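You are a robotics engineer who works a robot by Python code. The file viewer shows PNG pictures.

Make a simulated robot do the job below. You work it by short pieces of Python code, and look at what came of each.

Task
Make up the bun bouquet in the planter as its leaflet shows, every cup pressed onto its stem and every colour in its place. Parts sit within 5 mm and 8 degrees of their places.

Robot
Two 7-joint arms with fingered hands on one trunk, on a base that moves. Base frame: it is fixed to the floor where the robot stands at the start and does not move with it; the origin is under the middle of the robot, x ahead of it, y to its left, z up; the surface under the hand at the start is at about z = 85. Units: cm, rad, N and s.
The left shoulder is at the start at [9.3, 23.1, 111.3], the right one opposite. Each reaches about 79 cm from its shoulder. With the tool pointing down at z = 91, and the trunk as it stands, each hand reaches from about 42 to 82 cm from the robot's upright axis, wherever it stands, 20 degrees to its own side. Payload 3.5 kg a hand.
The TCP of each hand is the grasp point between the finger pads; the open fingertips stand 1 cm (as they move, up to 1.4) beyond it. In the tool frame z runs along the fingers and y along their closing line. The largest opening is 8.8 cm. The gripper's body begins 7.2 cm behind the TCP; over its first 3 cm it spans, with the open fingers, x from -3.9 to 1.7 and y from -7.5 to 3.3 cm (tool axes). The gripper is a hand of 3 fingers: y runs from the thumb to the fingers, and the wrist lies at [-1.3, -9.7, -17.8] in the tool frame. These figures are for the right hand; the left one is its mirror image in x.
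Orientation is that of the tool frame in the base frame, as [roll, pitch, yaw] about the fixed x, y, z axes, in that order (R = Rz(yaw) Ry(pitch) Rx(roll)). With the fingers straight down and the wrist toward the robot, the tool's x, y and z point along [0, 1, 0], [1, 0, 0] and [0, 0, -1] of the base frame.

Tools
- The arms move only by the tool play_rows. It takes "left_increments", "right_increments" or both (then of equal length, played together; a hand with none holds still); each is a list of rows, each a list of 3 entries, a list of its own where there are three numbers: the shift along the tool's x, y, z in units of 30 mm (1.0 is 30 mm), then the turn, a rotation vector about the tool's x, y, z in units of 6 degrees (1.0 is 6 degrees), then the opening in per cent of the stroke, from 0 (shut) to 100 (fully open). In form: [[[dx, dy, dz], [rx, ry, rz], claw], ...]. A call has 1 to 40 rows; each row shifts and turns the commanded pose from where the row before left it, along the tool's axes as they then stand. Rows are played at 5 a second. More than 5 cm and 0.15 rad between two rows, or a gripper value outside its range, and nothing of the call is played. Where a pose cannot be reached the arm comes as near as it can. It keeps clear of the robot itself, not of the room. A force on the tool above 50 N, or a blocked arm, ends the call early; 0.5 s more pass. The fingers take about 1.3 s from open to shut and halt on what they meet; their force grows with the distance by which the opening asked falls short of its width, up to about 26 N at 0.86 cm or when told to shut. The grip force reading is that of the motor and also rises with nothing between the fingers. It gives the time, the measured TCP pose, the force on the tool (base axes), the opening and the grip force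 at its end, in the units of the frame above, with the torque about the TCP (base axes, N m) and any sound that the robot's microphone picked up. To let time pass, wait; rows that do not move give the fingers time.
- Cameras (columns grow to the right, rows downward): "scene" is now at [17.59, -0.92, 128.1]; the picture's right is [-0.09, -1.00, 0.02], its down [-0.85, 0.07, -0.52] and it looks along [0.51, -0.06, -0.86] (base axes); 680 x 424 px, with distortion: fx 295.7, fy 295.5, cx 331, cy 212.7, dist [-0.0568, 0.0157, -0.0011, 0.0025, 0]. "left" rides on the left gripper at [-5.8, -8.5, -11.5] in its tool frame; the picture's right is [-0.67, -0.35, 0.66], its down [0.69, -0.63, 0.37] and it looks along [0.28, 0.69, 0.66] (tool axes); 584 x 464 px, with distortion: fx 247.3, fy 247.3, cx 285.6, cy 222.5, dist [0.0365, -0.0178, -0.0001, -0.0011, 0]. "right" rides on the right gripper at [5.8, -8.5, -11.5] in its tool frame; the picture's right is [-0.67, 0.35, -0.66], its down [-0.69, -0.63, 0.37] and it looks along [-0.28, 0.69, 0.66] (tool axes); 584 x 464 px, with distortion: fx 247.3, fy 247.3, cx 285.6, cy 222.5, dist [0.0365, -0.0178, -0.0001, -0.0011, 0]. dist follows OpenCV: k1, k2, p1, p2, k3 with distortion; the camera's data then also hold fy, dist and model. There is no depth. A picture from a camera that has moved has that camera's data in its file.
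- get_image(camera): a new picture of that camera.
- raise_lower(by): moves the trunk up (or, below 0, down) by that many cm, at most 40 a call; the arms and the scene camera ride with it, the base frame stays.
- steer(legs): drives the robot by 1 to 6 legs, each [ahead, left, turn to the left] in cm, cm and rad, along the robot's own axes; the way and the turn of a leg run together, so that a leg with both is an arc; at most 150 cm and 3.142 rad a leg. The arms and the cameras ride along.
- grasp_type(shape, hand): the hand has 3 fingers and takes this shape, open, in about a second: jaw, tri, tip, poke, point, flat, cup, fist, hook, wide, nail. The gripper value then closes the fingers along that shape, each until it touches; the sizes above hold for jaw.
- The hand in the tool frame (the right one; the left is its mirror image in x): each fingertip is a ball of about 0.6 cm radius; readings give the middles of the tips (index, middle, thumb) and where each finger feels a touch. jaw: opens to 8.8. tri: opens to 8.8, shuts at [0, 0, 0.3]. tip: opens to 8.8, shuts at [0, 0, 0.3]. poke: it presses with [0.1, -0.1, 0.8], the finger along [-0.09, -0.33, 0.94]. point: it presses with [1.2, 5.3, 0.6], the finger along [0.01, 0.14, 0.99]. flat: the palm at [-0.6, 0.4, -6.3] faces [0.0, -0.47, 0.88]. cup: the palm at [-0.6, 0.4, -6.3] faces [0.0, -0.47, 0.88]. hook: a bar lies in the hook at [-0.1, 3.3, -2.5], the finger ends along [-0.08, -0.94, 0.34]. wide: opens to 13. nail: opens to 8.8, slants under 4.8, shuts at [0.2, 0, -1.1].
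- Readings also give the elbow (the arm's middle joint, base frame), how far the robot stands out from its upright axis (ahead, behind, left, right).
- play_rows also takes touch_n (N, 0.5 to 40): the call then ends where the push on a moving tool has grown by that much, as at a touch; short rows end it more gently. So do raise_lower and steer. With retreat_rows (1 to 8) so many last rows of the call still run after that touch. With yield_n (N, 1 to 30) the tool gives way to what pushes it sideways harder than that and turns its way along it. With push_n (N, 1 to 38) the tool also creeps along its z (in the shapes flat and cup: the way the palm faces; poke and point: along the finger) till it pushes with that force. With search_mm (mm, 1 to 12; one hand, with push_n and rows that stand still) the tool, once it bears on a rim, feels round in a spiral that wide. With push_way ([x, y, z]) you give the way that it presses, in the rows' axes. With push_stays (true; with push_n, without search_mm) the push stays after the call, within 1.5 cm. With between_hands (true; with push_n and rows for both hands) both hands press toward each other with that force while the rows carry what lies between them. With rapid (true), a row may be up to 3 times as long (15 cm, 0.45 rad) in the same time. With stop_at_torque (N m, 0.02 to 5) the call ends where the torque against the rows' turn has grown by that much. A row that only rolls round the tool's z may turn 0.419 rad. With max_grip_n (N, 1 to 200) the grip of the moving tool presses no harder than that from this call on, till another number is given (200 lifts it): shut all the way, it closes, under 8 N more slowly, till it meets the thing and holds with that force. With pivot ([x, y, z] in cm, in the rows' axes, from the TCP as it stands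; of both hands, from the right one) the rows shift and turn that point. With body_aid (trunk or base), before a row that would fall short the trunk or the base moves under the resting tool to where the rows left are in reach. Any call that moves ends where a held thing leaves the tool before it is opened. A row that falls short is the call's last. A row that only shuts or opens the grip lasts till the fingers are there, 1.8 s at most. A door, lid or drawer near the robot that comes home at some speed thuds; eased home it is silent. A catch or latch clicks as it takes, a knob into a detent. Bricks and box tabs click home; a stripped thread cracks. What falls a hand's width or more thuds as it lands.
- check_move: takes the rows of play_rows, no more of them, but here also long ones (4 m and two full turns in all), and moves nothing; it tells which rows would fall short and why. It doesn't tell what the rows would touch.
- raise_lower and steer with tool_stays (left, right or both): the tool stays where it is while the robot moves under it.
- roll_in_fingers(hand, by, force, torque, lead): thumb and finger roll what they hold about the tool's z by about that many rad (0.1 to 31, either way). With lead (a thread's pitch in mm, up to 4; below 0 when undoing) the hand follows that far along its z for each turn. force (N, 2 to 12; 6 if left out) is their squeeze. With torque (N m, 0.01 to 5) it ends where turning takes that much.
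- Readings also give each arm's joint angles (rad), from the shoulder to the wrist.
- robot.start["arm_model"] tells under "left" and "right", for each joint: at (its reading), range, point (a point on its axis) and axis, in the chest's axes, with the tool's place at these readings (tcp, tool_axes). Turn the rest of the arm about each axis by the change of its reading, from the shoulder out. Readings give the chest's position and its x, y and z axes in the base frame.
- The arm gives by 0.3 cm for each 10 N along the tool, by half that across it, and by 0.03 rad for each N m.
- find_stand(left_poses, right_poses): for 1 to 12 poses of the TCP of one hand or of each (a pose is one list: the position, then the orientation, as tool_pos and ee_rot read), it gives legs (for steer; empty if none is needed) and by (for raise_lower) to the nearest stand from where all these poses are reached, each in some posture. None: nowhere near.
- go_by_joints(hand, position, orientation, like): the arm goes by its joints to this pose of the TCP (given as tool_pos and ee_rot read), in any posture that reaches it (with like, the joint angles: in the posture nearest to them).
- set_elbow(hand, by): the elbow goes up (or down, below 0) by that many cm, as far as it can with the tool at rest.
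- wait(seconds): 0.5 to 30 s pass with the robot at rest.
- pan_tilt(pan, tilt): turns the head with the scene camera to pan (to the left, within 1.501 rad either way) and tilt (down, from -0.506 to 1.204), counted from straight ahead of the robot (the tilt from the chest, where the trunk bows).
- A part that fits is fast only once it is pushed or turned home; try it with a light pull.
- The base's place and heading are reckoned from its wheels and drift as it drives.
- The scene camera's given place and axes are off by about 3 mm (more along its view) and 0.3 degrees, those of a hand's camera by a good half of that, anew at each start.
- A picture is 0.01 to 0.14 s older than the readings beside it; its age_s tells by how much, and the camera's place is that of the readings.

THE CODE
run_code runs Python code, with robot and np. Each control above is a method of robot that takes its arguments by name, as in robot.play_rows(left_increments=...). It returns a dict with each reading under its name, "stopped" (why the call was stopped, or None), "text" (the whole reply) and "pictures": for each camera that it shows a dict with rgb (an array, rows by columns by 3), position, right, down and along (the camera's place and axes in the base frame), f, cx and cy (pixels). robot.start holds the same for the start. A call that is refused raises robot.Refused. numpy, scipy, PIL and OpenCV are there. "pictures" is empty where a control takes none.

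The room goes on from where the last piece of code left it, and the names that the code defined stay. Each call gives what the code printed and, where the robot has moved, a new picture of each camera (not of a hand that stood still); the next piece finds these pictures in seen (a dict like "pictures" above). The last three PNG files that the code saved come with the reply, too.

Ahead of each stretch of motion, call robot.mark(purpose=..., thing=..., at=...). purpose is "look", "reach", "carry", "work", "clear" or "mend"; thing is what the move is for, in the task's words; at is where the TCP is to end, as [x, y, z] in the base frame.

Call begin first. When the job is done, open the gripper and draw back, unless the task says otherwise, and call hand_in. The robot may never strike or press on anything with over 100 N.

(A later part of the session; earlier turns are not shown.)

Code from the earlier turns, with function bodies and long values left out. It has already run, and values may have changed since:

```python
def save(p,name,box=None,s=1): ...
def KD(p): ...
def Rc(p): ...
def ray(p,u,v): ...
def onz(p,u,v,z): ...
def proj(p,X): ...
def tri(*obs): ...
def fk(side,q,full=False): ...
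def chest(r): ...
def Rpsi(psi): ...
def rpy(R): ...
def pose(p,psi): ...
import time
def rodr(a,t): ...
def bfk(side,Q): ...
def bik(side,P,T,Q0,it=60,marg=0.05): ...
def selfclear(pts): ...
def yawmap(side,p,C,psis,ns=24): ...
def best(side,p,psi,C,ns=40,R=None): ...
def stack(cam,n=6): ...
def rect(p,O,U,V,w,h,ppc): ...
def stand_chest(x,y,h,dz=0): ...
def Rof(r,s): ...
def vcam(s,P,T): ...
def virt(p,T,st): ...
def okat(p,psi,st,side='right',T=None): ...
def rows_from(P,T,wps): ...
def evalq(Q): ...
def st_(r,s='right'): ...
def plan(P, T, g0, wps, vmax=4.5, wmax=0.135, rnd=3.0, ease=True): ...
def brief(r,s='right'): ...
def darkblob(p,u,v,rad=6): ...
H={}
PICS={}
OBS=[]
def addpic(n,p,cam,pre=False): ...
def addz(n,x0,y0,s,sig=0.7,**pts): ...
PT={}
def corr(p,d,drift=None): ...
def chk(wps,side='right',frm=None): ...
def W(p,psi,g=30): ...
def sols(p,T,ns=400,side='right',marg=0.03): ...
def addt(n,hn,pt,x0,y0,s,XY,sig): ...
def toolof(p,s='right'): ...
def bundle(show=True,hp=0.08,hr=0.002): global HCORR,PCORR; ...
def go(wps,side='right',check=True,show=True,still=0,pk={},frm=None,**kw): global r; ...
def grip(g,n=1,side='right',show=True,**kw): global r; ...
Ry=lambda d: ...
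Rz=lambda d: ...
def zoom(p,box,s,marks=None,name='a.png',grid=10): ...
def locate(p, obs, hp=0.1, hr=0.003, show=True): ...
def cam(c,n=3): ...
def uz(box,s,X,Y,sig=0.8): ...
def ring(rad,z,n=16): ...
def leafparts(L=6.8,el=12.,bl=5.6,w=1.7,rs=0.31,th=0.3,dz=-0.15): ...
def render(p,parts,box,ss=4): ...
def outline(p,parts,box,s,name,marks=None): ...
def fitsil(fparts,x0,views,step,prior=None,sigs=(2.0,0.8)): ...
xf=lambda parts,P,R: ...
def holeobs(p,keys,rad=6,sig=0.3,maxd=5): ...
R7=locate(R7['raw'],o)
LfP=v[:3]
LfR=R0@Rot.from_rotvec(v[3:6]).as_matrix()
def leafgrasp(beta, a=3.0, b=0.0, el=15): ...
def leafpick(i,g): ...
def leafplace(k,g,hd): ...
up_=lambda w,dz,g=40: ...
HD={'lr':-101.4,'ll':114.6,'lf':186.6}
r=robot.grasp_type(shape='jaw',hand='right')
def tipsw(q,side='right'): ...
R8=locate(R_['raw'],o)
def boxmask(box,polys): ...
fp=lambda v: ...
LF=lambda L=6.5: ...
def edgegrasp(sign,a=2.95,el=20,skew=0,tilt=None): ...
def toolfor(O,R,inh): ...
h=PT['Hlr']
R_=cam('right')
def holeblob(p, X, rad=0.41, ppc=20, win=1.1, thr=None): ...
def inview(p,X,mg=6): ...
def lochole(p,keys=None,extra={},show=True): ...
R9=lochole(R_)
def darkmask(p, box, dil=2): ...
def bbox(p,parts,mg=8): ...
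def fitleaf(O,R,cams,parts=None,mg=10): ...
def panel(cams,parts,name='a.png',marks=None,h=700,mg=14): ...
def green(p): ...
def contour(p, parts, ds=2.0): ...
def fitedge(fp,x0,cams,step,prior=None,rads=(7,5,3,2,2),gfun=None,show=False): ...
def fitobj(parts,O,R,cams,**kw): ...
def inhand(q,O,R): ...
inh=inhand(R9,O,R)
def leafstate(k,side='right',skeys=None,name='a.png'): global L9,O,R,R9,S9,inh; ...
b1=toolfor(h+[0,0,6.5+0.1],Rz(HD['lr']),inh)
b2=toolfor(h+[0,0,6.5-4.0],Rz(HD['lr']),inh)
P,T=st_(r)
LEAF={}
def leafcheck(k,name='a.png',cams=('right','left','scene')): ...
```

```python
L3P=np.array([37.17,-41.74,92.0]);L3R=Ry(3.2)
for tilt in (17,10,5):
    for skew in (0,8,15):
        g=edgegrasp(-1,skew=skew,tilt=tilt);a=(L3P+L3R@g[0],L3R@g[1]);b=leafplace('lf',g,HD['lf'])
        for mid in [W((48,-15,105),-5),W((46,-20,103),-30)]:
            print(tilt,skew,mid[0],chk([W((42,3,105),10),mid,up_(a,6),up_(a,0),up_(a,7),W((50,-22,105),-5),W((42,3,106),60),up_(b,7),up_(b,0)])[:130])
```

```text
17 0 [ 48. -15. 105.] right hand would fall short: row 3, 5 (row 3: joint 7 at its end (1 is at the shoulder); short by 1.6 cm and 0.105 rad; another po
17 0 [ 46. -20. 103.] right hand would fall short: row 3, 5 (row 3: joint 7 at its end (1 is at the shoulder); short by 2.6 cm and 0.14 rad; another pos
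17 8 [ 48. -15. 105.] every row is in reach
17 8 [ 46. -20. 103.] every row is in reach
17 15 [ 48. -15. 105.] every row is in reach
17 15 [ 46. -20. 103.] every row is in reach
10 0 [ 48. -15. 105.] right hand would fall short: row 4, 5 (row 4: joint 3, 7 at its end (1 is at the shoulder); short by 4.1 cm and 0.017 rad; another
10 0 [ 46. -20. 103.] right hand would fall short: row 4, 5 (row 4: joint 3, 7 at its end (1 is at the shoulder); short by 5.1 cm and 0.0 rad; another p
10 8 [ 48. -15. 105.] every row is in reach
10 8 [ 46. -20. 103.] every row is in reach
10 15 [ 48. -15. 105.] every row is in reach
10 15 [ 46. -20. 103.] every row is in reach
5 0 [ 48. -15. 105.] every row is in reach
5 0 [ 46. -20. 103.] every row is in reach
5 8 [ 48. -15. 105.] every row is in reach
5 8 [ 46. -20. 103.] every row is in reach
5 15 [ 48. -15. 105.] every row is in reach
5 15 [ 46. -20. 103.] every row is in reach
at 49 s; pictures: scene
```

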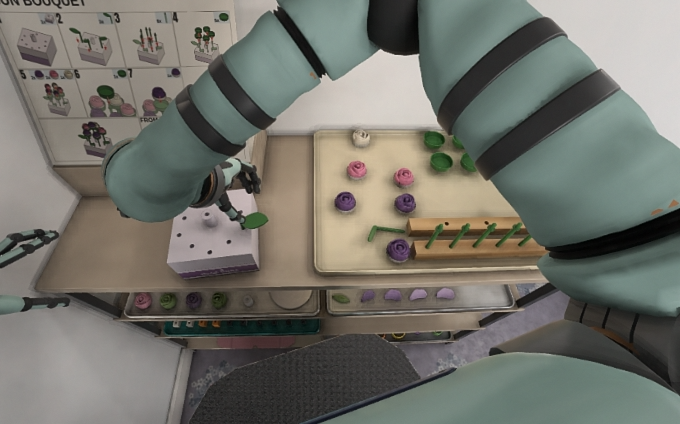

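```python
g3=edgegrasp(-1,skew=10,tilt=17);a=(L3P+L3R@g3[0],L3R@g3[1]);print(a[0],a[1][:,1])
robot.mark(purpose='reach',thing='third leaf',at=a[0].tolist())
go([W((42,3,105),0,55),W((47,-20,104),-30,55),(a[0]-a[1][:,2]*3+[0,0,3],a[1],55)],pk=dict(rnd=8))
if r['stopped'] is None and r['right_elbow'][2]>108:
    go([(a[0]-a[1][:,2]*2.0,a[1],55)],pk=dict(vmax=2),still=1)
R_=cam('right');S_=cam('scene');allp=np.array([PT[k] for k in PT if not k.startswith(('LT1','LT2','Ltip'))])
outline(R_,xf(LF(),L3P,L3R),(60,130,380,400),4,'a.png',[(allp,(255,0,0)),(tipsw(R_),(0,255,255))])
```

```text
[ 40.06 -41.71  92.99] [ 0.17 -0.98  0.04]
t 53.7 | tool_pos=[39.47, -41.98, 99.11] ee_rot=[3.1, -0.235, 0.188] force=[-1.0, 0.1, -0.3] wrist_torque=[0.01, 0.02, -0.01] opening=4.69 finger_force=0.0 joint angles=[1.314, 2.004, -1.78, 2.246, 1.283, -1.548, 2.985] elbow=[12.74, -46.5, 131.89]
   ! right joints allow a turn about the tool's z of: [0.0, -6.283]
Traceback (most recent call last):
  File "code53", line 6, in <module>
    go([(a[0]-a[1][:,2]*2.0,a[1],55)],pk=dict(vmax=2),still=1)
    ~~^^^^^^^^^^^^^^^^^^^^^^^^^^^^^^^^^^^^^^^^^^^^^^^^^^^^^^^^
  File "code32", line 10, in go
    if 'every row is in reach' not in c['text']: raise RuntimeError(c['text'])
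                                                 ^^^^^^^^^^^^^^^^^^^^^^^^^^^^^
RuntimeError: right hand would fall short: row 3 (row 3: joint 3, 7 at its end (1 is at the shoulder); short by 1.6 cm and 0.017 rad; another posture of the arm reaches the last pose; with body_aid the robot looks for a place from which the rows are in reach)
right fingertips at the last pose, as now bent (base frame): [[40.7, -44.3, 94.9], [39.2, -44.7, 94.5], [39.2, -38.6, 94.6]]
at 54 s; pictures: scene, right
```

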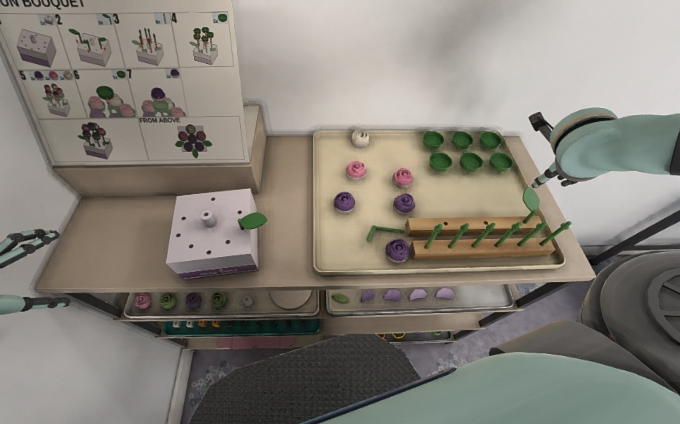

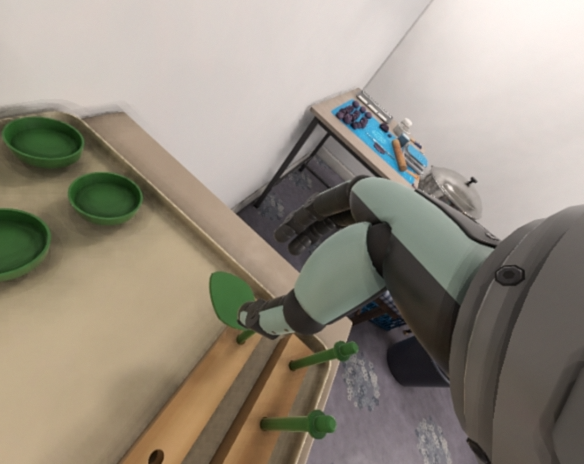

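```python
cp_,cR_=chest(r);q0=np.array(r['right_joint angles'])
def near(p,T,q0,side='right',marg=0.0):
    Q,err,pts_=bik(side,(cR_.T@(np.array(p)-cp_))[None],(cR_.T@T)[None],q0[None],60,marg);return Q[0],err[0],cp_+cR_@pts_[0,3]
for tilt in (20,14,8):
    for skew in (10,14,18):
        g=edgegrasp(-1,skew=skew,tilt=tilt);a=(L3P+L3R@g[0],L3R@g[1]);b=leafplace('lf',g,HD['lf'])
        print(tilt,skew,near(*a,q0)[:2],chk([up_(a,4),up_(a,2),up_(a,1),up_(a,0),up_(a,2),up_(a,4),up_(a,7),W((50,-22,105),-5),W((42,3,106),60),up_(b,7),up_(b,0)])[:100])
```

```text
20 10 (array([-0.27,  1.57, -0.15,  2.11,  1.14, -1.73,  3.  ]), np.float64(2.7897074884619408e-14)) right hand would fall short: row 1, 2, 3, 4, 5, 6 (row 1: joint 7 at its end (1 is at the shoulder);
20 14 (array([-0.25,  1.68, -0.25,  2.13,  1.08, -1.6 ,  3.  ]), np.float64(1.551211915112147e-14)) right hand would fall short: row 2, 3, 4, 5, 6 (row 2: joint 3, 7 at its end (1 is at the shoulder);
20 18 (array([-0.2 ,  1.77, -0.37,  2.15,  1.01, -1.5 ,  3.  ]), np.float64(3.9239615559685533e-14)) right hand would fall short: row 2, 3, 4, 5 (row 2: joint 7 at its end (1 is at the shoulder); short
14 10 (array([ 0.19,  1.77, -0.7 ,  2.09,  1.27, -1.59,  3.  ]), np.float64(8.518812648711324e-10)) every row is in reach
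14 14 (array([ 1.  ,  1.84, -1.62,  2.13,  1.16, -1.45,  3.  ]), np.float64(0.00014588320357401965)) every row is in reach
14 18 (array([ 1.22,  1.85, -1.87,  2.14,  1.07, -1.4 ,  2.97]), np.float64(5.6600518025638246e-15)) every row is in reach
8 10 (array([ 1.26,  1.79, -1.84,  2.05,  1.34, -1.51,  2.94]), np.float64(4.0912254928498756e-14)) every row is in reach
8 14 (array([ 1.25,  1.81, -1.85,  2.07,  1.28, -1.47,  2.89]), np.float64(3.66177959428157e-14)) every row is in reach
8 18 (array([ 1.25,  1.83, -1.85,  2.09,  1.22, -1.43,  2.83]), np.float64(1.0238679381745224e-14)) every row is in reach
at 54 s; pictures: scene
```

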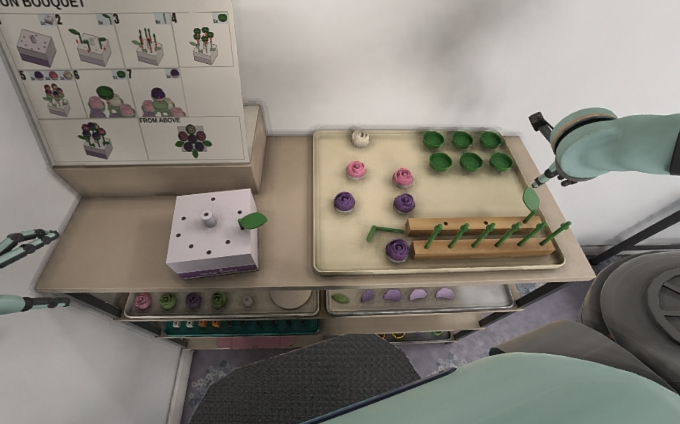

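```python
R_=cam('right');S_=lochole(cam('scene'),['far','right','nr','lf','nl','ll','left','ctr']);allp=np.array([PT[k] for k in PT if not k.startswith(('LT1','LT2','Ltip'))])
outline(R_,xf(LF(),L3P,L3R),(130,260,370,464),5,'a.png',[(allp,(255,0,0)),(tipsw(R_),(0,255,255))])
```

```text
['Hfar', 'Hright', 'Hnr', 'Hlf', 'Hnl', 'Hll', 'Hleft', 'Hctr']
locate scene 8 d [ 0.02  0.02 -0.01] [-0.03  0.05 -0.08] res max 0.07 tool None
at 54 s; pictures: a.png
```

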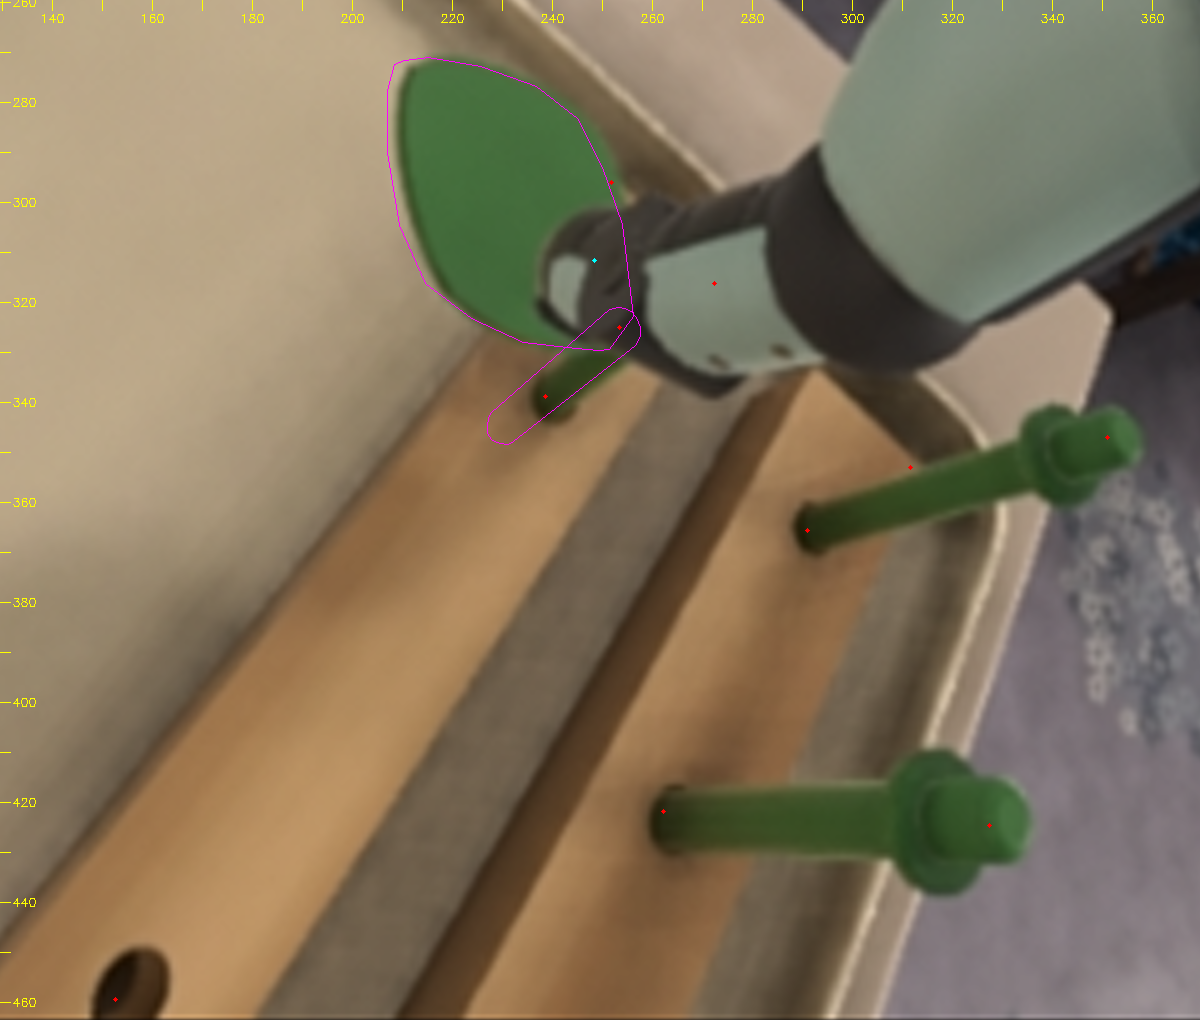

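```python
addpic('r10',R_['raw'],'right');addz('r10',130,260,5,0.9,SB5=(674,821),SB6=(816,529),ST5=(1003,821),ST6=(1122,436),LB3=(555,400),LB2=(131,994))
addpic('r8',R8['raw'],'right');addz('r8',60,130,4,0.8,LB1=(737,233),RB=(835,55),RA=(884,143),LB2=(508,496),SB4=(234,271));addz('r8',60,130,4,2,ST4=(545,33),ST5=(128,302))
def addholes(n,q,keys=None):
    addpic(n,q['raw'],q['raw']['cam'])
    for k in keys or H:
        X=PT['H'+k]
        if inview(q,X):
            uv=holeblob(q,X,win=0.95 if k=='ctr' else 1.1)
            if uv is not None: OBS.append((n,'H'+k,*uv,max(0.25,0.025*q['f']/np.linalg.norm(X-q['position']))))
R7['raw']['cam']='right';addholes('r7',R7);addz('r7',230,370,9,0.8,RA=(921,635));addholes('r9',R9,['far','right','nr','nl','left','ctr'])
addt('r8','r8',[0.5,2.98,0.36],60,130,4,(885,417),0.8);addt('r8','r8',[-0.89,3.05,0.36],60,130,4,(940,465),0.8)
old=dict(PT);t=time.time();bundle();print(time.time()-t)
for k in sorted(PT): print(k,PT[k],end='; ')
print(HCORR['r10'][0])
```

```text
scene [0.05 0.01 0.06] [ 0.02  0.26 -0.02]
left [-0.15 -0.11  0.08] [-0.03 -0.17 -0.13]
right [ 0.08  0.08 -0.16] [0.14 0.05 0.19]
drift [ 0.   -0.02] -0.08815779279135116
s0 35 rms 0.18 max 0.77 [0.05 0.   0.02] [-0.02  0.09  0.06]
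s1 9 rms 0.07 max 0.13 [ 0.02 -0.01  0.01] [0.01 0.04 0.06]
s2 8 rms 0.08 max 0.16 [ 0.01 -0.02 -0.  ] [0.02 0.04 0.02]
s3 7 rms 0.07 max 0.11 [-0.05 -0.01  0.  ] [ 0.02 -0.06  0.03]
s5 36 rms 0.13 max 0.48 [ 0.02  0.02 -0.03] [-0.02  0.02 -0.14]
r0 14 rms 0.43 max 1.08 [0.02 0.   0.  ] [0.03 0.08 0.01]
r2 16 rms 0.24 max 0.50 [ 0.02  0.06 -0.02] [-0.09  0.01 -0.05]
r5 18 rms 0.38 max 1.53 [-0.06 -0.05  0.01] [ 0.05 -0.09  0.11]
l3 9 rms 0.07 max 0.12 [-0.01  0.02  0.02] [-0.02 -0.03 -0.02]
l4 19 rms 0.35 max 0.91 [-0.01 -0.03  0.  ] [ 0.04 -0.03 -0.04]
l5 9 rms 0.08 max 0.24 [ 0.01 -0.01 -0.01] [0.01 0.02 0.02]
r6 18 rms 0.23 max 0.66 [-0.02 -0.01  0.17] [-0.02  0.    0.01]
s6 12 rms 0.09 max 0.17 [ 0.02  0.   -0.  ] [-0.    0.03  0.  ]
r10 6 rms 0.32 max 0.55 [-0.11  0.   -0.01] [ 0.02 -0.06  0.05]
r8 7 rms 0.47 max 0.95 [0.02 0.04 0.03] [ 0.02  0.01 -0.05]
r7 5 rms 0.08 max 0.17 [ 0.07 -0.04  0.01] [0.06 0.08 0.01]
r9 4 rms 0.16 max 0.26 [-0.09 -0.03 -0.15] [ 0.06 -0.06 -0.02]
tool res [ 0.65  0.35  0.99 -0.26  1.11 -0.2  -0.01 -0.22 -0.49  0.09]
11.387251853942871
Hctr [35.11 24.17 96.06]; Hfar [40.79 24.86 93.05]; Hleft [36.25 29.8  93.06]; Hlf [28.85 23.47 93.05]; Hll [32.48 29.93 93.06]; Hlr [33.87 18.02 93.06]; Hnl [30.15 27.   93.04]; Hnr [30.93 20.33 93.05]; Hright [37.49 19.02 93.05]; LB1 [ 36.91 -23.78  88.29]; LB2 [ 36.89 -32.75  88.33]; LB3 [ 36.88 -41.67  88.36]; LT1 [ 37.22 -23.78  91.99]; LT2 [ 37.23 -32.78  91.97]; LT3 [ 37.2  -41.75  92.05]; Ltip1 [ 42.6  -23.81  93.58]; Ltip2 [ 42.61 -32.76  93.56]; Ltip3 [ 42.59 -41.75  93.52]; RA [ 38.53 -15.87  88.09]; RB [ 35.52 -15.8   88.18]; RC [ 38.34 -45.72  88.25]; RD [ 35.38 -45.68  88.19]; SA [ 33.05 -15.99  87.99]; SB1 [ 31.47 -18.42  88.06]; SB2 [ 31.42 -23.31  88.26]; SB3 [ 31.42 -28.34  88.19]; SB4 [ 31.42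 -33.3   88.28]; SB5 [ 31.42 -38.23  88.31]; SB6 [ 31.38 -43.19  88.33]; SBk [ 29.89 -15.76  88.1 ]; SD [ 29.93 -45.68  88.18]; ST1 [ 31.47 -18.34  96.74]; ST2 [ 31.45 -23.29  96.75]; ST3 [ 31.42 -28.22  96.77]; ST4 [ 31.41 -33.28  96.66]; ST5 [ 31.39 -38.19  96.75]; ST6 [ 31.42 -43.17  96.82]; [ 39.62 -41.68  99.  ]
at 54 s; pictures: none, as the robot has not moved
```

```python
h=PT['Hlr'];pts=np.array([PT[k] for k in PT if k[0]=='H'])
L3P=np.array([37.17,-41.75,92.02])
g3=edgegrasp(-1,skew=12,tilt=10);a=(L3P+L3R@g3[0],L3R@g3[1]);print(a[0])
go([(a[0]-a[1][:,2]*2.5,a[1],55),(a[0],a[1],54)],frm=HCORR['r10'],pk=dict(vmax=2,rnd=1),still=1)
R_=cam('right');S_=lochole(cam('scene'),['far','right','nr','lf','nl','ll','left','ctr'],show=False);print(R_['tool'][0])
O,R,c=fitobj([np.concatenate([ring(0.35,0),ring(0.35,-3.5)]),LF()[1]],L3P,L3R,[R_]);print(O,c)
panel([R_,S_],xf(LF(),L3P,L3R),marks=[(allp,(255,0,0)),(tipsw(R_),(0,255,255))],mg=30)
```

```text
[ 40.09 -41.72  93.  ]
t 55.3 | tool_pos=[40.09, -41.87, 93.14] ee_rot=[3.111, -0.12, 0.207] force=[0.1, 0.0, 1.2] wrist_torque=[-0.02, 0.0, 0.0] opening=4.69 finger_force=0.1 joint angles=[1.222, 1.829, -1.82, 2.107, 1.26, -1.489, 2.969] elbow=[17.61, -45.55, 129.7]
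   ! right joints allow a turn about the tool's z of: [0.0, -1.745]
[ 40.07 -41.7   93.1 ]
[ 37.1  -41.26  92.73] ([72], 0.2)
at 55 s; pictures: scene, right, a.png
```

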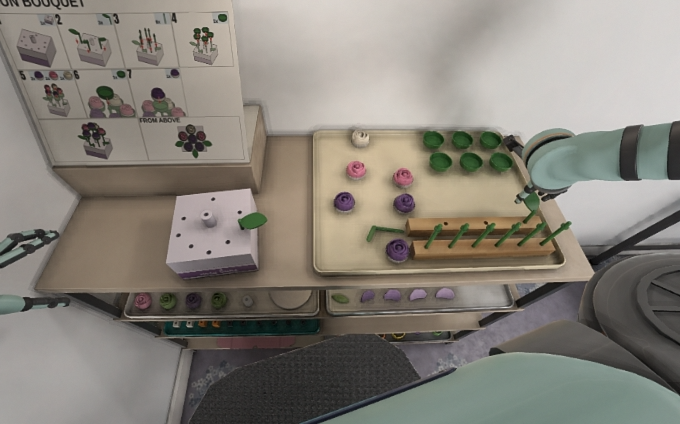

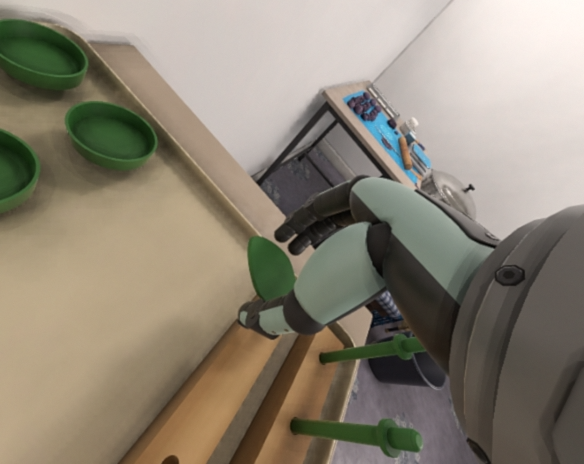

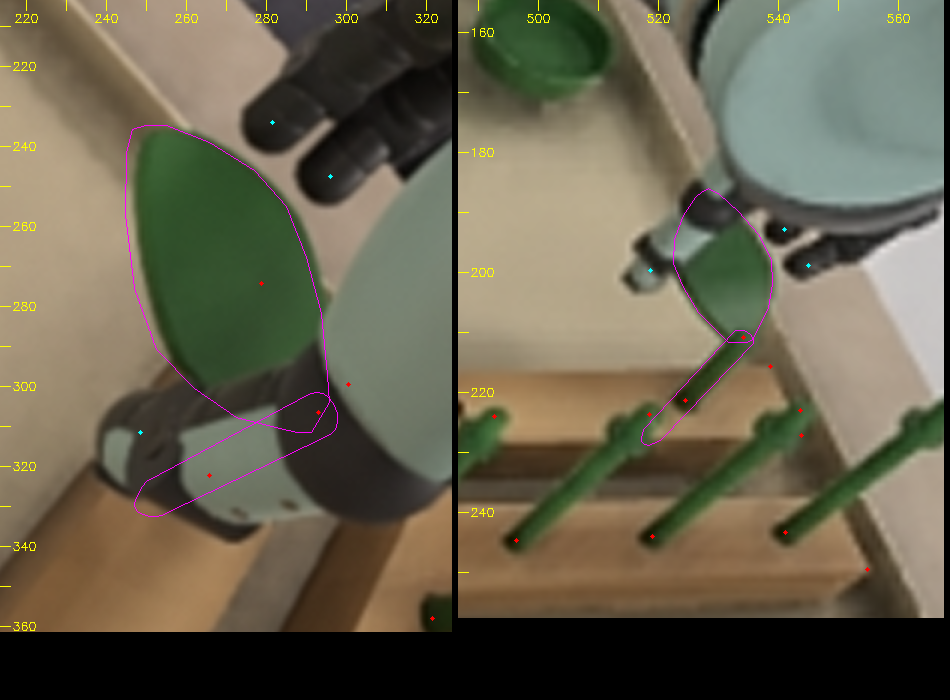

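```python
grip(0,3,max_grip_n=4)
R_=cam('right');S_=lochole(cam('scene'),['far','right','nr','lf','nl','ll','left','ctr'],show=False)
LFv=[np.concatenate([ring(0.35,0),ring(0.35,-3.5)]),LF()[1]]
O,R,c=fitobj(LFv,L3P,L3R,[R_,S_]);print(O,R[:,2],np.degrees(np.arctan2(R[1,0],R[0,0])),c)
panel([R_,S_],xf(LF(),O,R),marks=[(tipsw(R_),(0,255,255))],mg=30)
```

```text
t 57.1 | tool_pos=[40.09, -41.87, 93.16] ee_rot=[3.111, -0.12, 0.207] force=[0.5, 0.0, 1.0] wrist_torque=[-0.01, 0.01, 0.0] opening=2.87 finger_force=2.7 joint angles=[1.222, 1.831, -1.82, 2.107, 1.262, -1.489, 2.969] elbow=[17.61, -45.55, 129.7]
    right_touch: [[0.45, 1.55, 0.33], [-0.77, 1.7, 0.29], [-0.07, -1.81, 0.35]]
   ! right joints allow a turn about the tool's z of: [0.0, -1.745]
   tips [[0.47, 2.02, 0.37], [-0.94, 2.12, 0.41], [-0.01, -2.36, 0.26]]
[ 37.18 -41.94  91.95] [-0.03  0.06  1.  ] 5.363408321806692 ([64, 28], 0.31)
at 57 s; pictures: scene, right, a.png
```

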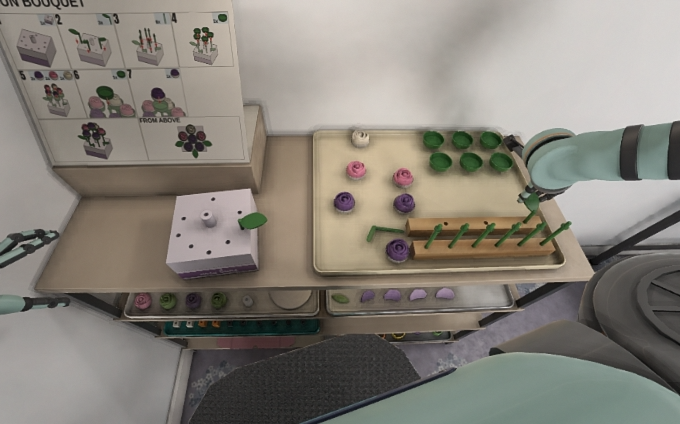

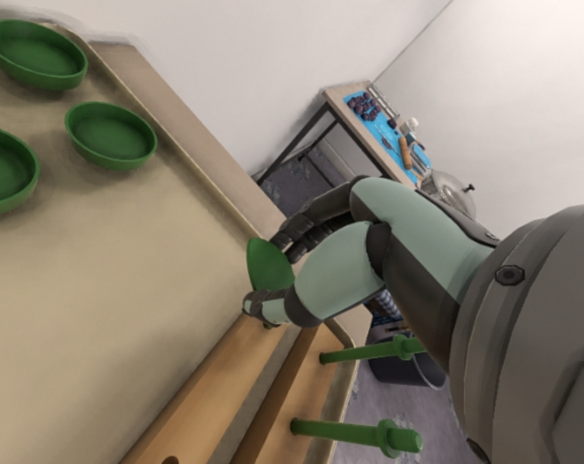

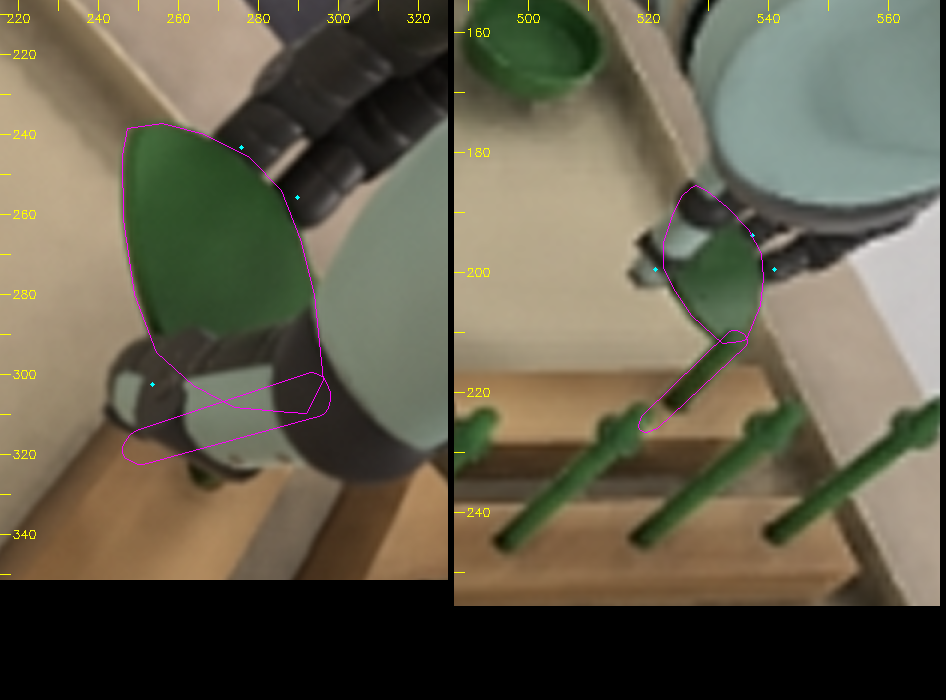

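```python
inh=inhand(R_,L3P,Ry(3.2)@Rz(3));h=PT['Hlf'];b=toolfor(h+[0,0,6.55+1.0],Rz(HD['lf']),inh)
robot.mark(purpose='carry',thing='third leaf',at=(b[0]-[0,0,5]).tolist())
P,T=st_(r)
go([(P+L3R[:,2]*4.0,T,0)],pk=dict(vmax=1.3))
tc=np.array(r['right_touch'],dtype=object) if 'right_touch' in r else None;print(r.get('right_touch'))
assert r['stopped'] is None and r['right_opening']>2.7
P,T=st_(r)
go([(P+[2.5,1.5,6],Rz(15)@T,0),(np.array([47,-22,105.]),Rz(70)@T,0),(np.array([37,3,106.]),Rz(135)@T,0),(b[0]+[0,-1,3.5],b[1],0),(b[0],b[1],0)],pk=dict(rnd=6,vmax=3.3,wmax=0.11),still=1)
leafstate('lf')
```

```text
t 58.4 | tool_pos=[40.27, -41.79, 97.18] ee_rot=[3.111, -0.12, 0.207] force=[-0.7, -0.8, 0.0] wrist_torque=[0.01, 0.0, -0.01] opening=2.94 finger_force=2.8 joint angles=[1.281, 1.913, -1.756, 2.149, 1.372, -1.566, 2.892] elbow=[15.61, -45.92, 131.05]
    right_touch: [[0.36, 1.58, 0.38], [-0.75, 1.68, 0.49], [-0.23, -1.93, 0.31]]
   ! right joints allow a turn about the tool's z of: [0.0, -6.283]
[[0.36, 1.58, 0.38], [-0.75, 1.68, 0.49], [-0.23, -1.93, 0.31]]
t 65.8 | tool_pos=[25.68, 23.21, 101.86] ee_rot=[3.097, -0.173, -2.868] force=[0.1, 0.0, 0.1] wrist_torque=[-0.01, -0.01, 0.01] opening=2.85 finger_force=3.1 joint angles=[1.597, 0.538, -1.449, 1.763, 2.021, -0.827, 0.112] elbow=[36.18, -13.94, 124.11]
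    right_touch: [[0.37, 1.48, 0.4], [-0.81, 1.62, 0.29], [-0.19, -1.94, 0.28]]
   ! right joints allow a turn about the tool's z of: [1.745, -1.396]
top [ 28.74  23.51 100.72] tip-hole [-0.08  0.16  1.17] axis [-0.01 -0.02  1.  ] heading -172.8 (want 186.6) ([77, 115, 33], 0.31)
at 66 s; pictures: scene, right, a.png
```

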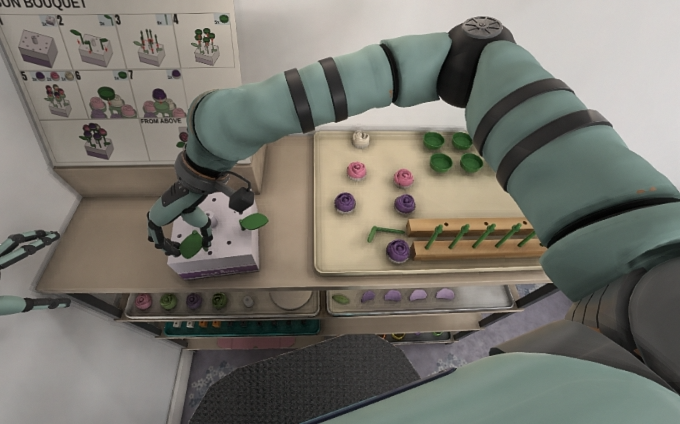

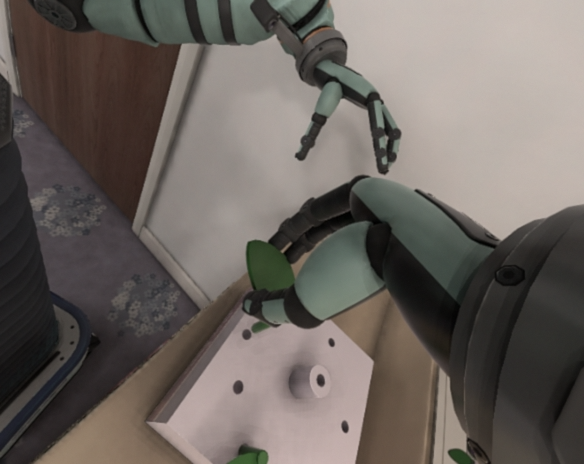

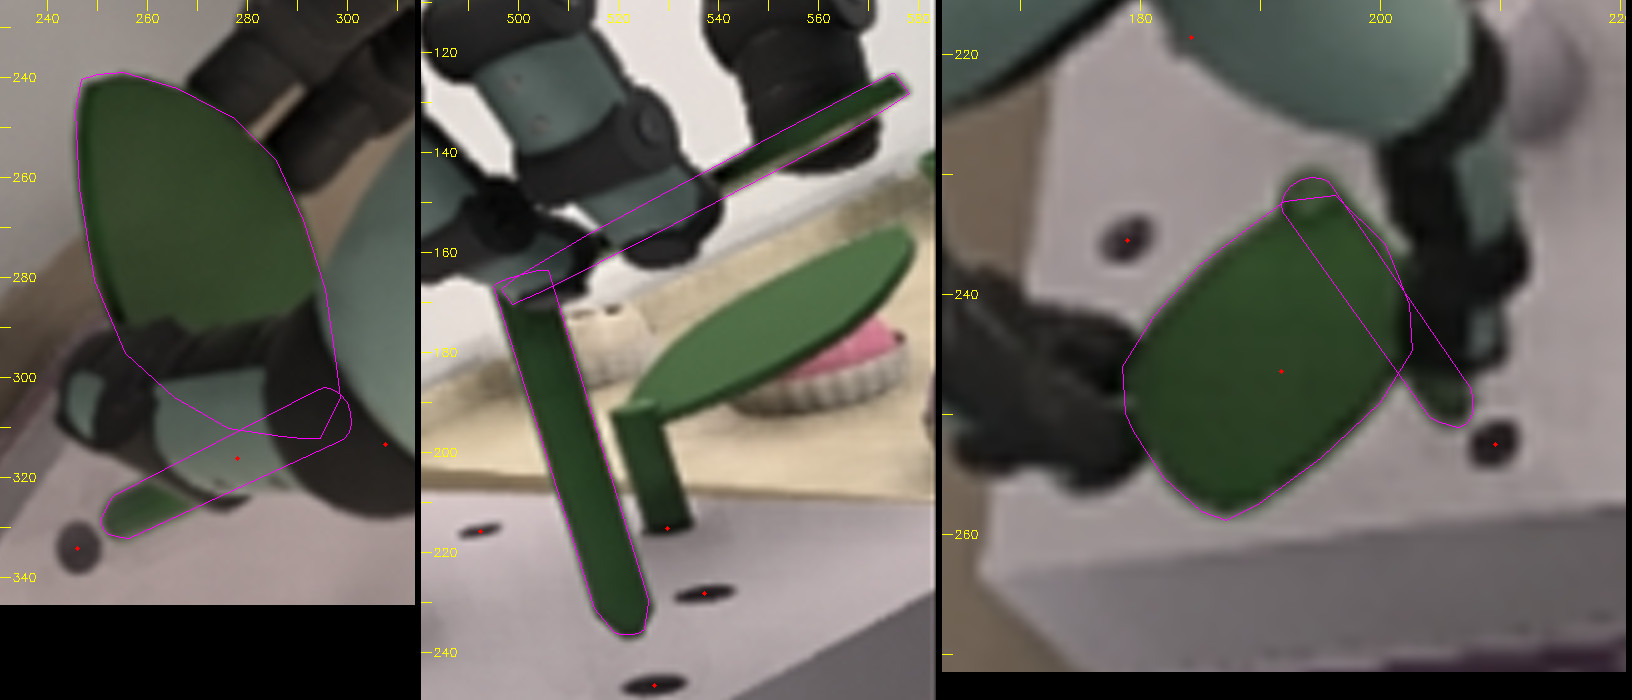

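```python
b1=toolfor(h+[0,0,6.55+0.4],Rz(HD['lf']),inh);b2=toolfor(h+[0,0,6.55-2.5],Rz(HD['lf']),inh)
go([(b1[0],b1[1],0),(b2[0],b2[1],0)],frm=R9['tool'],pk=dict(vmax=0.6,rnd=0),touch_n=3)
leafstate('lf')
```

```text
t 68.0 | tool_pos=[26.07, 23.05, 98.34] ee_rot=[3.113, -0.18, -2.881] force=[0.2, 0.7, -0.1] wrist_torque=[0.0, 0.03, 0.0] opening=2.84 finger_force=3.2 joint angles=[1.56, 0.506, -1.503, 1.726, 1.979, -0.78, 0.08] elbow=[36.17, -13.46, 122.17]
    right_touch: [[0.41, 1.5, 0.4], [-0.76, 1.61, 0.35], [-0.04, -1.85, 0.23]]
   ! right joints allow a turn about the tool's z of: [1.92, -1.571]
top [28.92 23.46 96.99] tip-hole [-0.16  0.11 -2.55] axis [ 0.03 -0.02  1.  ] heading -171.9 (want 186.6) ([57, 63, 24], 0.25)
at 68 s; pictures: scene, right, a.png
```

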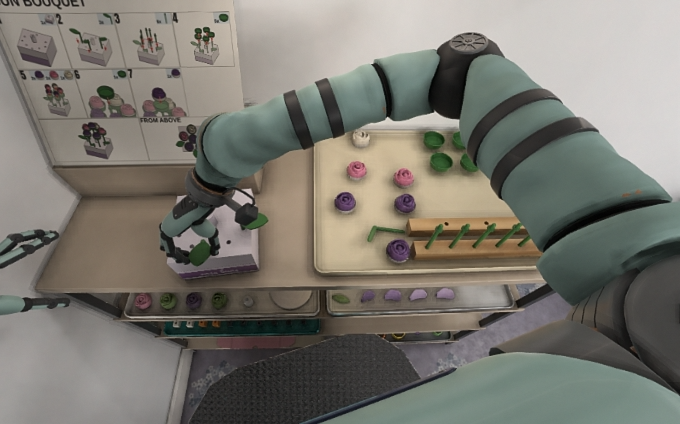

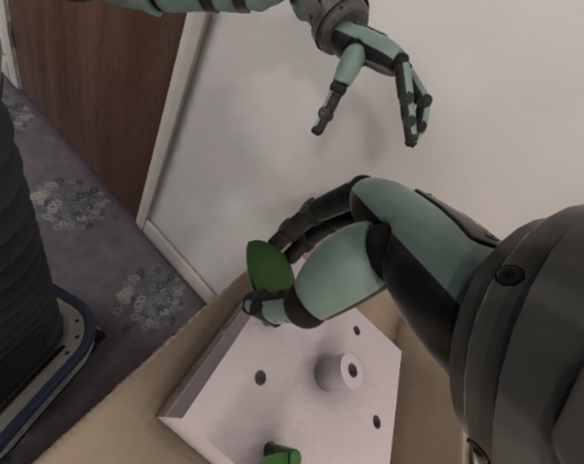

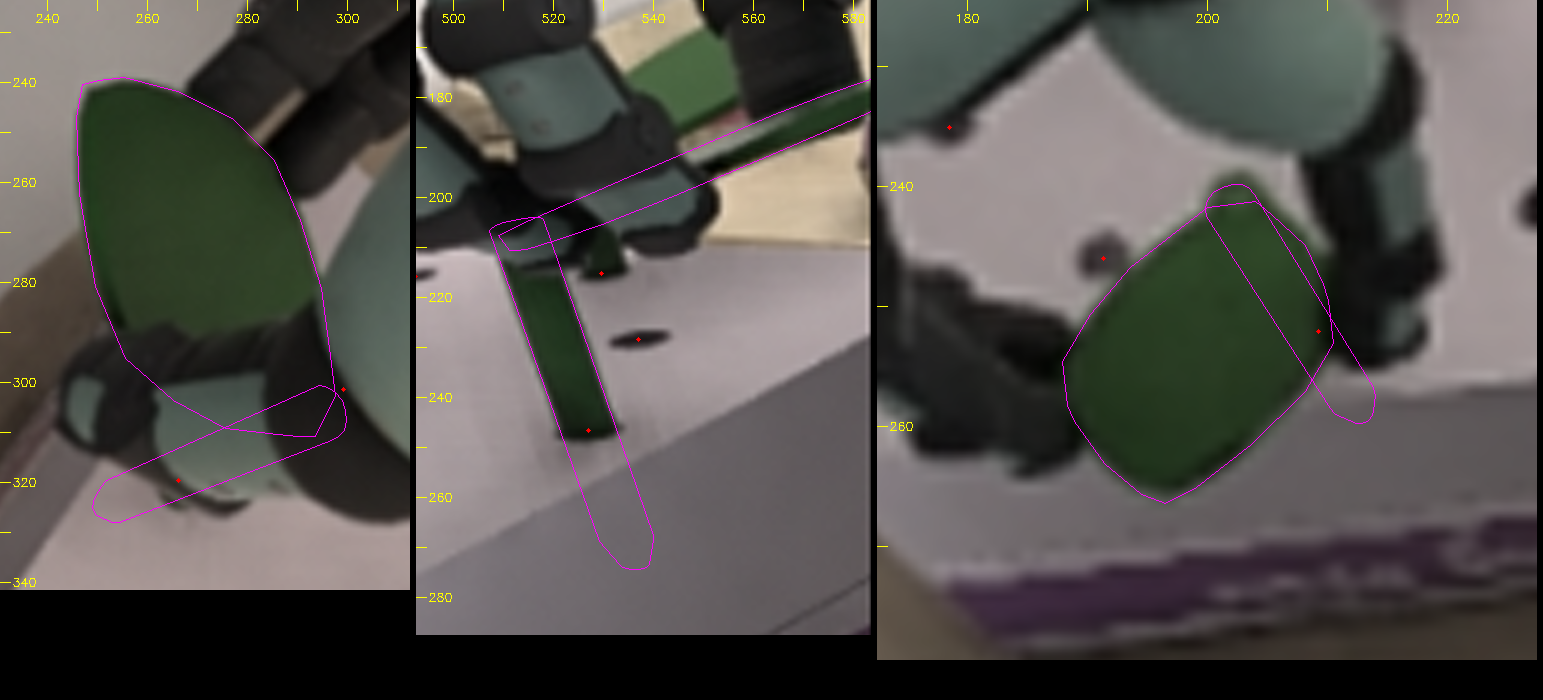

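```python
Ph,Th=R9['tool'];Rr=Rz(-1.0)
go([(O+Rr@(Ph-O)+[-0.03,0,-1.35],Rr@Th,0)],frm=R9['tool'],pk=dict(vmax=0.45,rnd=0,ease=False),touch_n=2)
P,T=st_(r)
robot.mark(purpose='clear',thing='third leaf',at=(P+[0,0,6]).tolist())
grip(54,show=False)
go([(P+[0.3,0,6],T,55)],pk=dict(vmax=2.5))
leafcheck('lf')
```

```text
t 69.1 | tool_pos=[25.79, 23.14, 96.94] ee_rot=[3.116, -0.183, -2.898] force=[1.2, -0.7, 0.5] wrist_torque=[0.02, -0.01, 0.0] opening=2.84 finger_force=3.0 joint angles=[1.541, 0.494, -1.522, 1.717, 1.939, -0.754, 0.098] elbow=[35.91, -13.63, 121.69]
    right_touch: [[0.4, 1.51, 0.46], [-0.85, 1.59, 0.24], [-0.01, -1.92, 0.35]]
   ! right joints allow a turn about the tool's z of: [0.175, -1.571]
t 71.5 | tool_pos=[26.28, 23.2, 102.85] ee_rot=[3.116, -0.181, -2.898] force=[0.8, -0.7, -0.8] wrist_torque=[0.0, -0.01, 0.02] opening=4.92 finger_force=0.2 joint angles=[1.634, 0.546, -1.449, 1.747, 2.065, -0.846, 0.131] elbow=[36.3, -13.82, 125.32]
   ! right joints allow a turn about the tool's z of: [1.571, -1.396]
lf top-hole [-0.13 -0.05  2.63] axis [-0.03 -0.02  1.  ] heading -173.6 (want 186.6) ([63, 84, 31], 0.28)
at 72 s; pictures: scene, right, a.png
```

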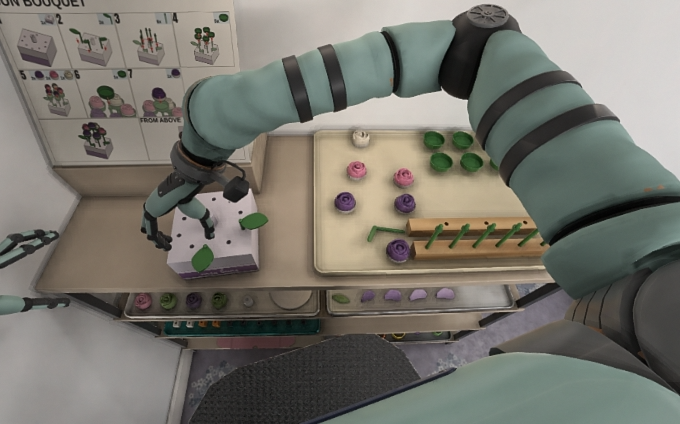

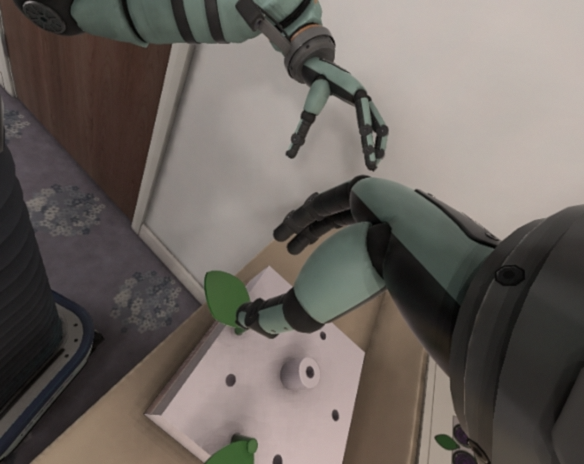

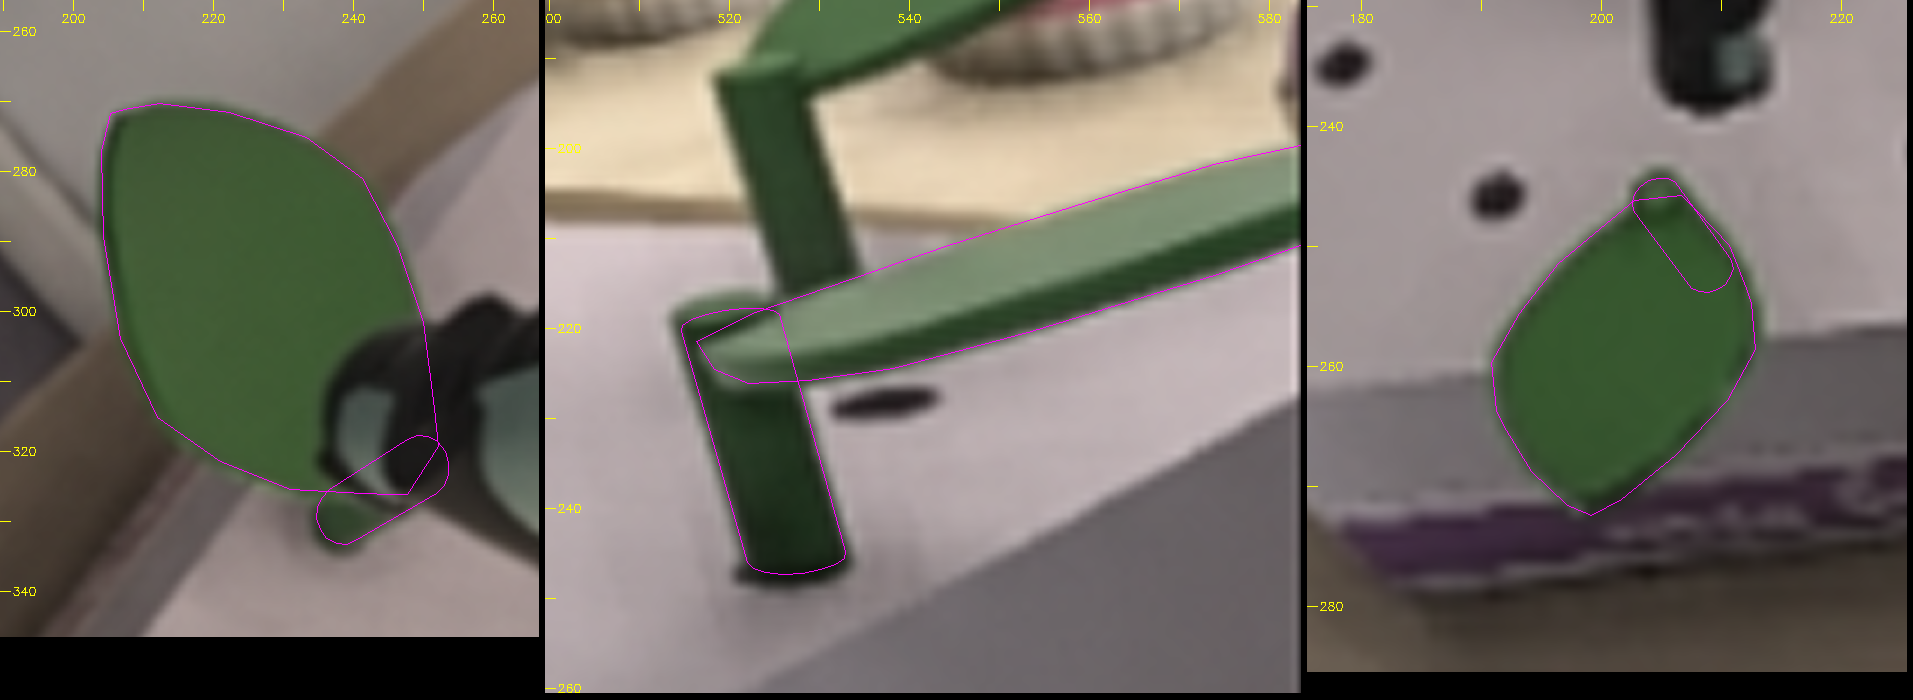

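```python
robot.mark(purpose='reach',thing='first stem',at=[31.4,-43.2,94.9])
go([W((32,12,106),85,50),W((38,-20,106),60,40),W((31.6,-43.0,102),50,30),W((31.6,-43.0,99),50,30)],pk=dict(rnd=8),still=1)
R_=cam('right',5);S_=lochole(cam('scene',6),['far','right','nr','nl','ll','left','ctr'],show=False)
R7b=corr(PICS['r7']['p'],np.zeros(6));R7b=PCORR['r7']
O,R,c=fitobj(LF(6.55),LfP,LfR,[R7b,S_,PCORR['r8']]);print(O,R,c,O-6.55*R[:,2]);FL=(O,R)
panel([R7b,S_,PCORR['r8']],xf(LF(6.55),O,R),'a.png')
zoom(R_,(100,100,380,380),4,[(allp,(255,0,0)),(tipsw(R_),(0,255,255))],'b.png')
```

```text
t 76.3 | tool_pos=[31.46, -43.09, 99.35] ee_rot=[-3.133, -0.004, 2.445] force=[0.5, -0.5, 0.0] wrist_torque=[0.03, 0.01, 0.01] opening=2.67 finger_force=0.1 joint angles=[1.696, 2.423, -2.176, 1.883, 2.63, -0.972, -1.056] elbow=[0.4, -47.21, 129.43]
   ! right joints allow a turn about the tool's z of: [0.698, -0.873]
[37.48 -8.61 85.86] [[-0.85  0.51  0.14]
 [ 0.11 -0.09  0.99]
 [ 0.51  0.86  0.01]] ([69, 46, 60], 0.27) [ 36.55 -15.09  85.77]
at 76 s; pictures: scene, right, b.png
```

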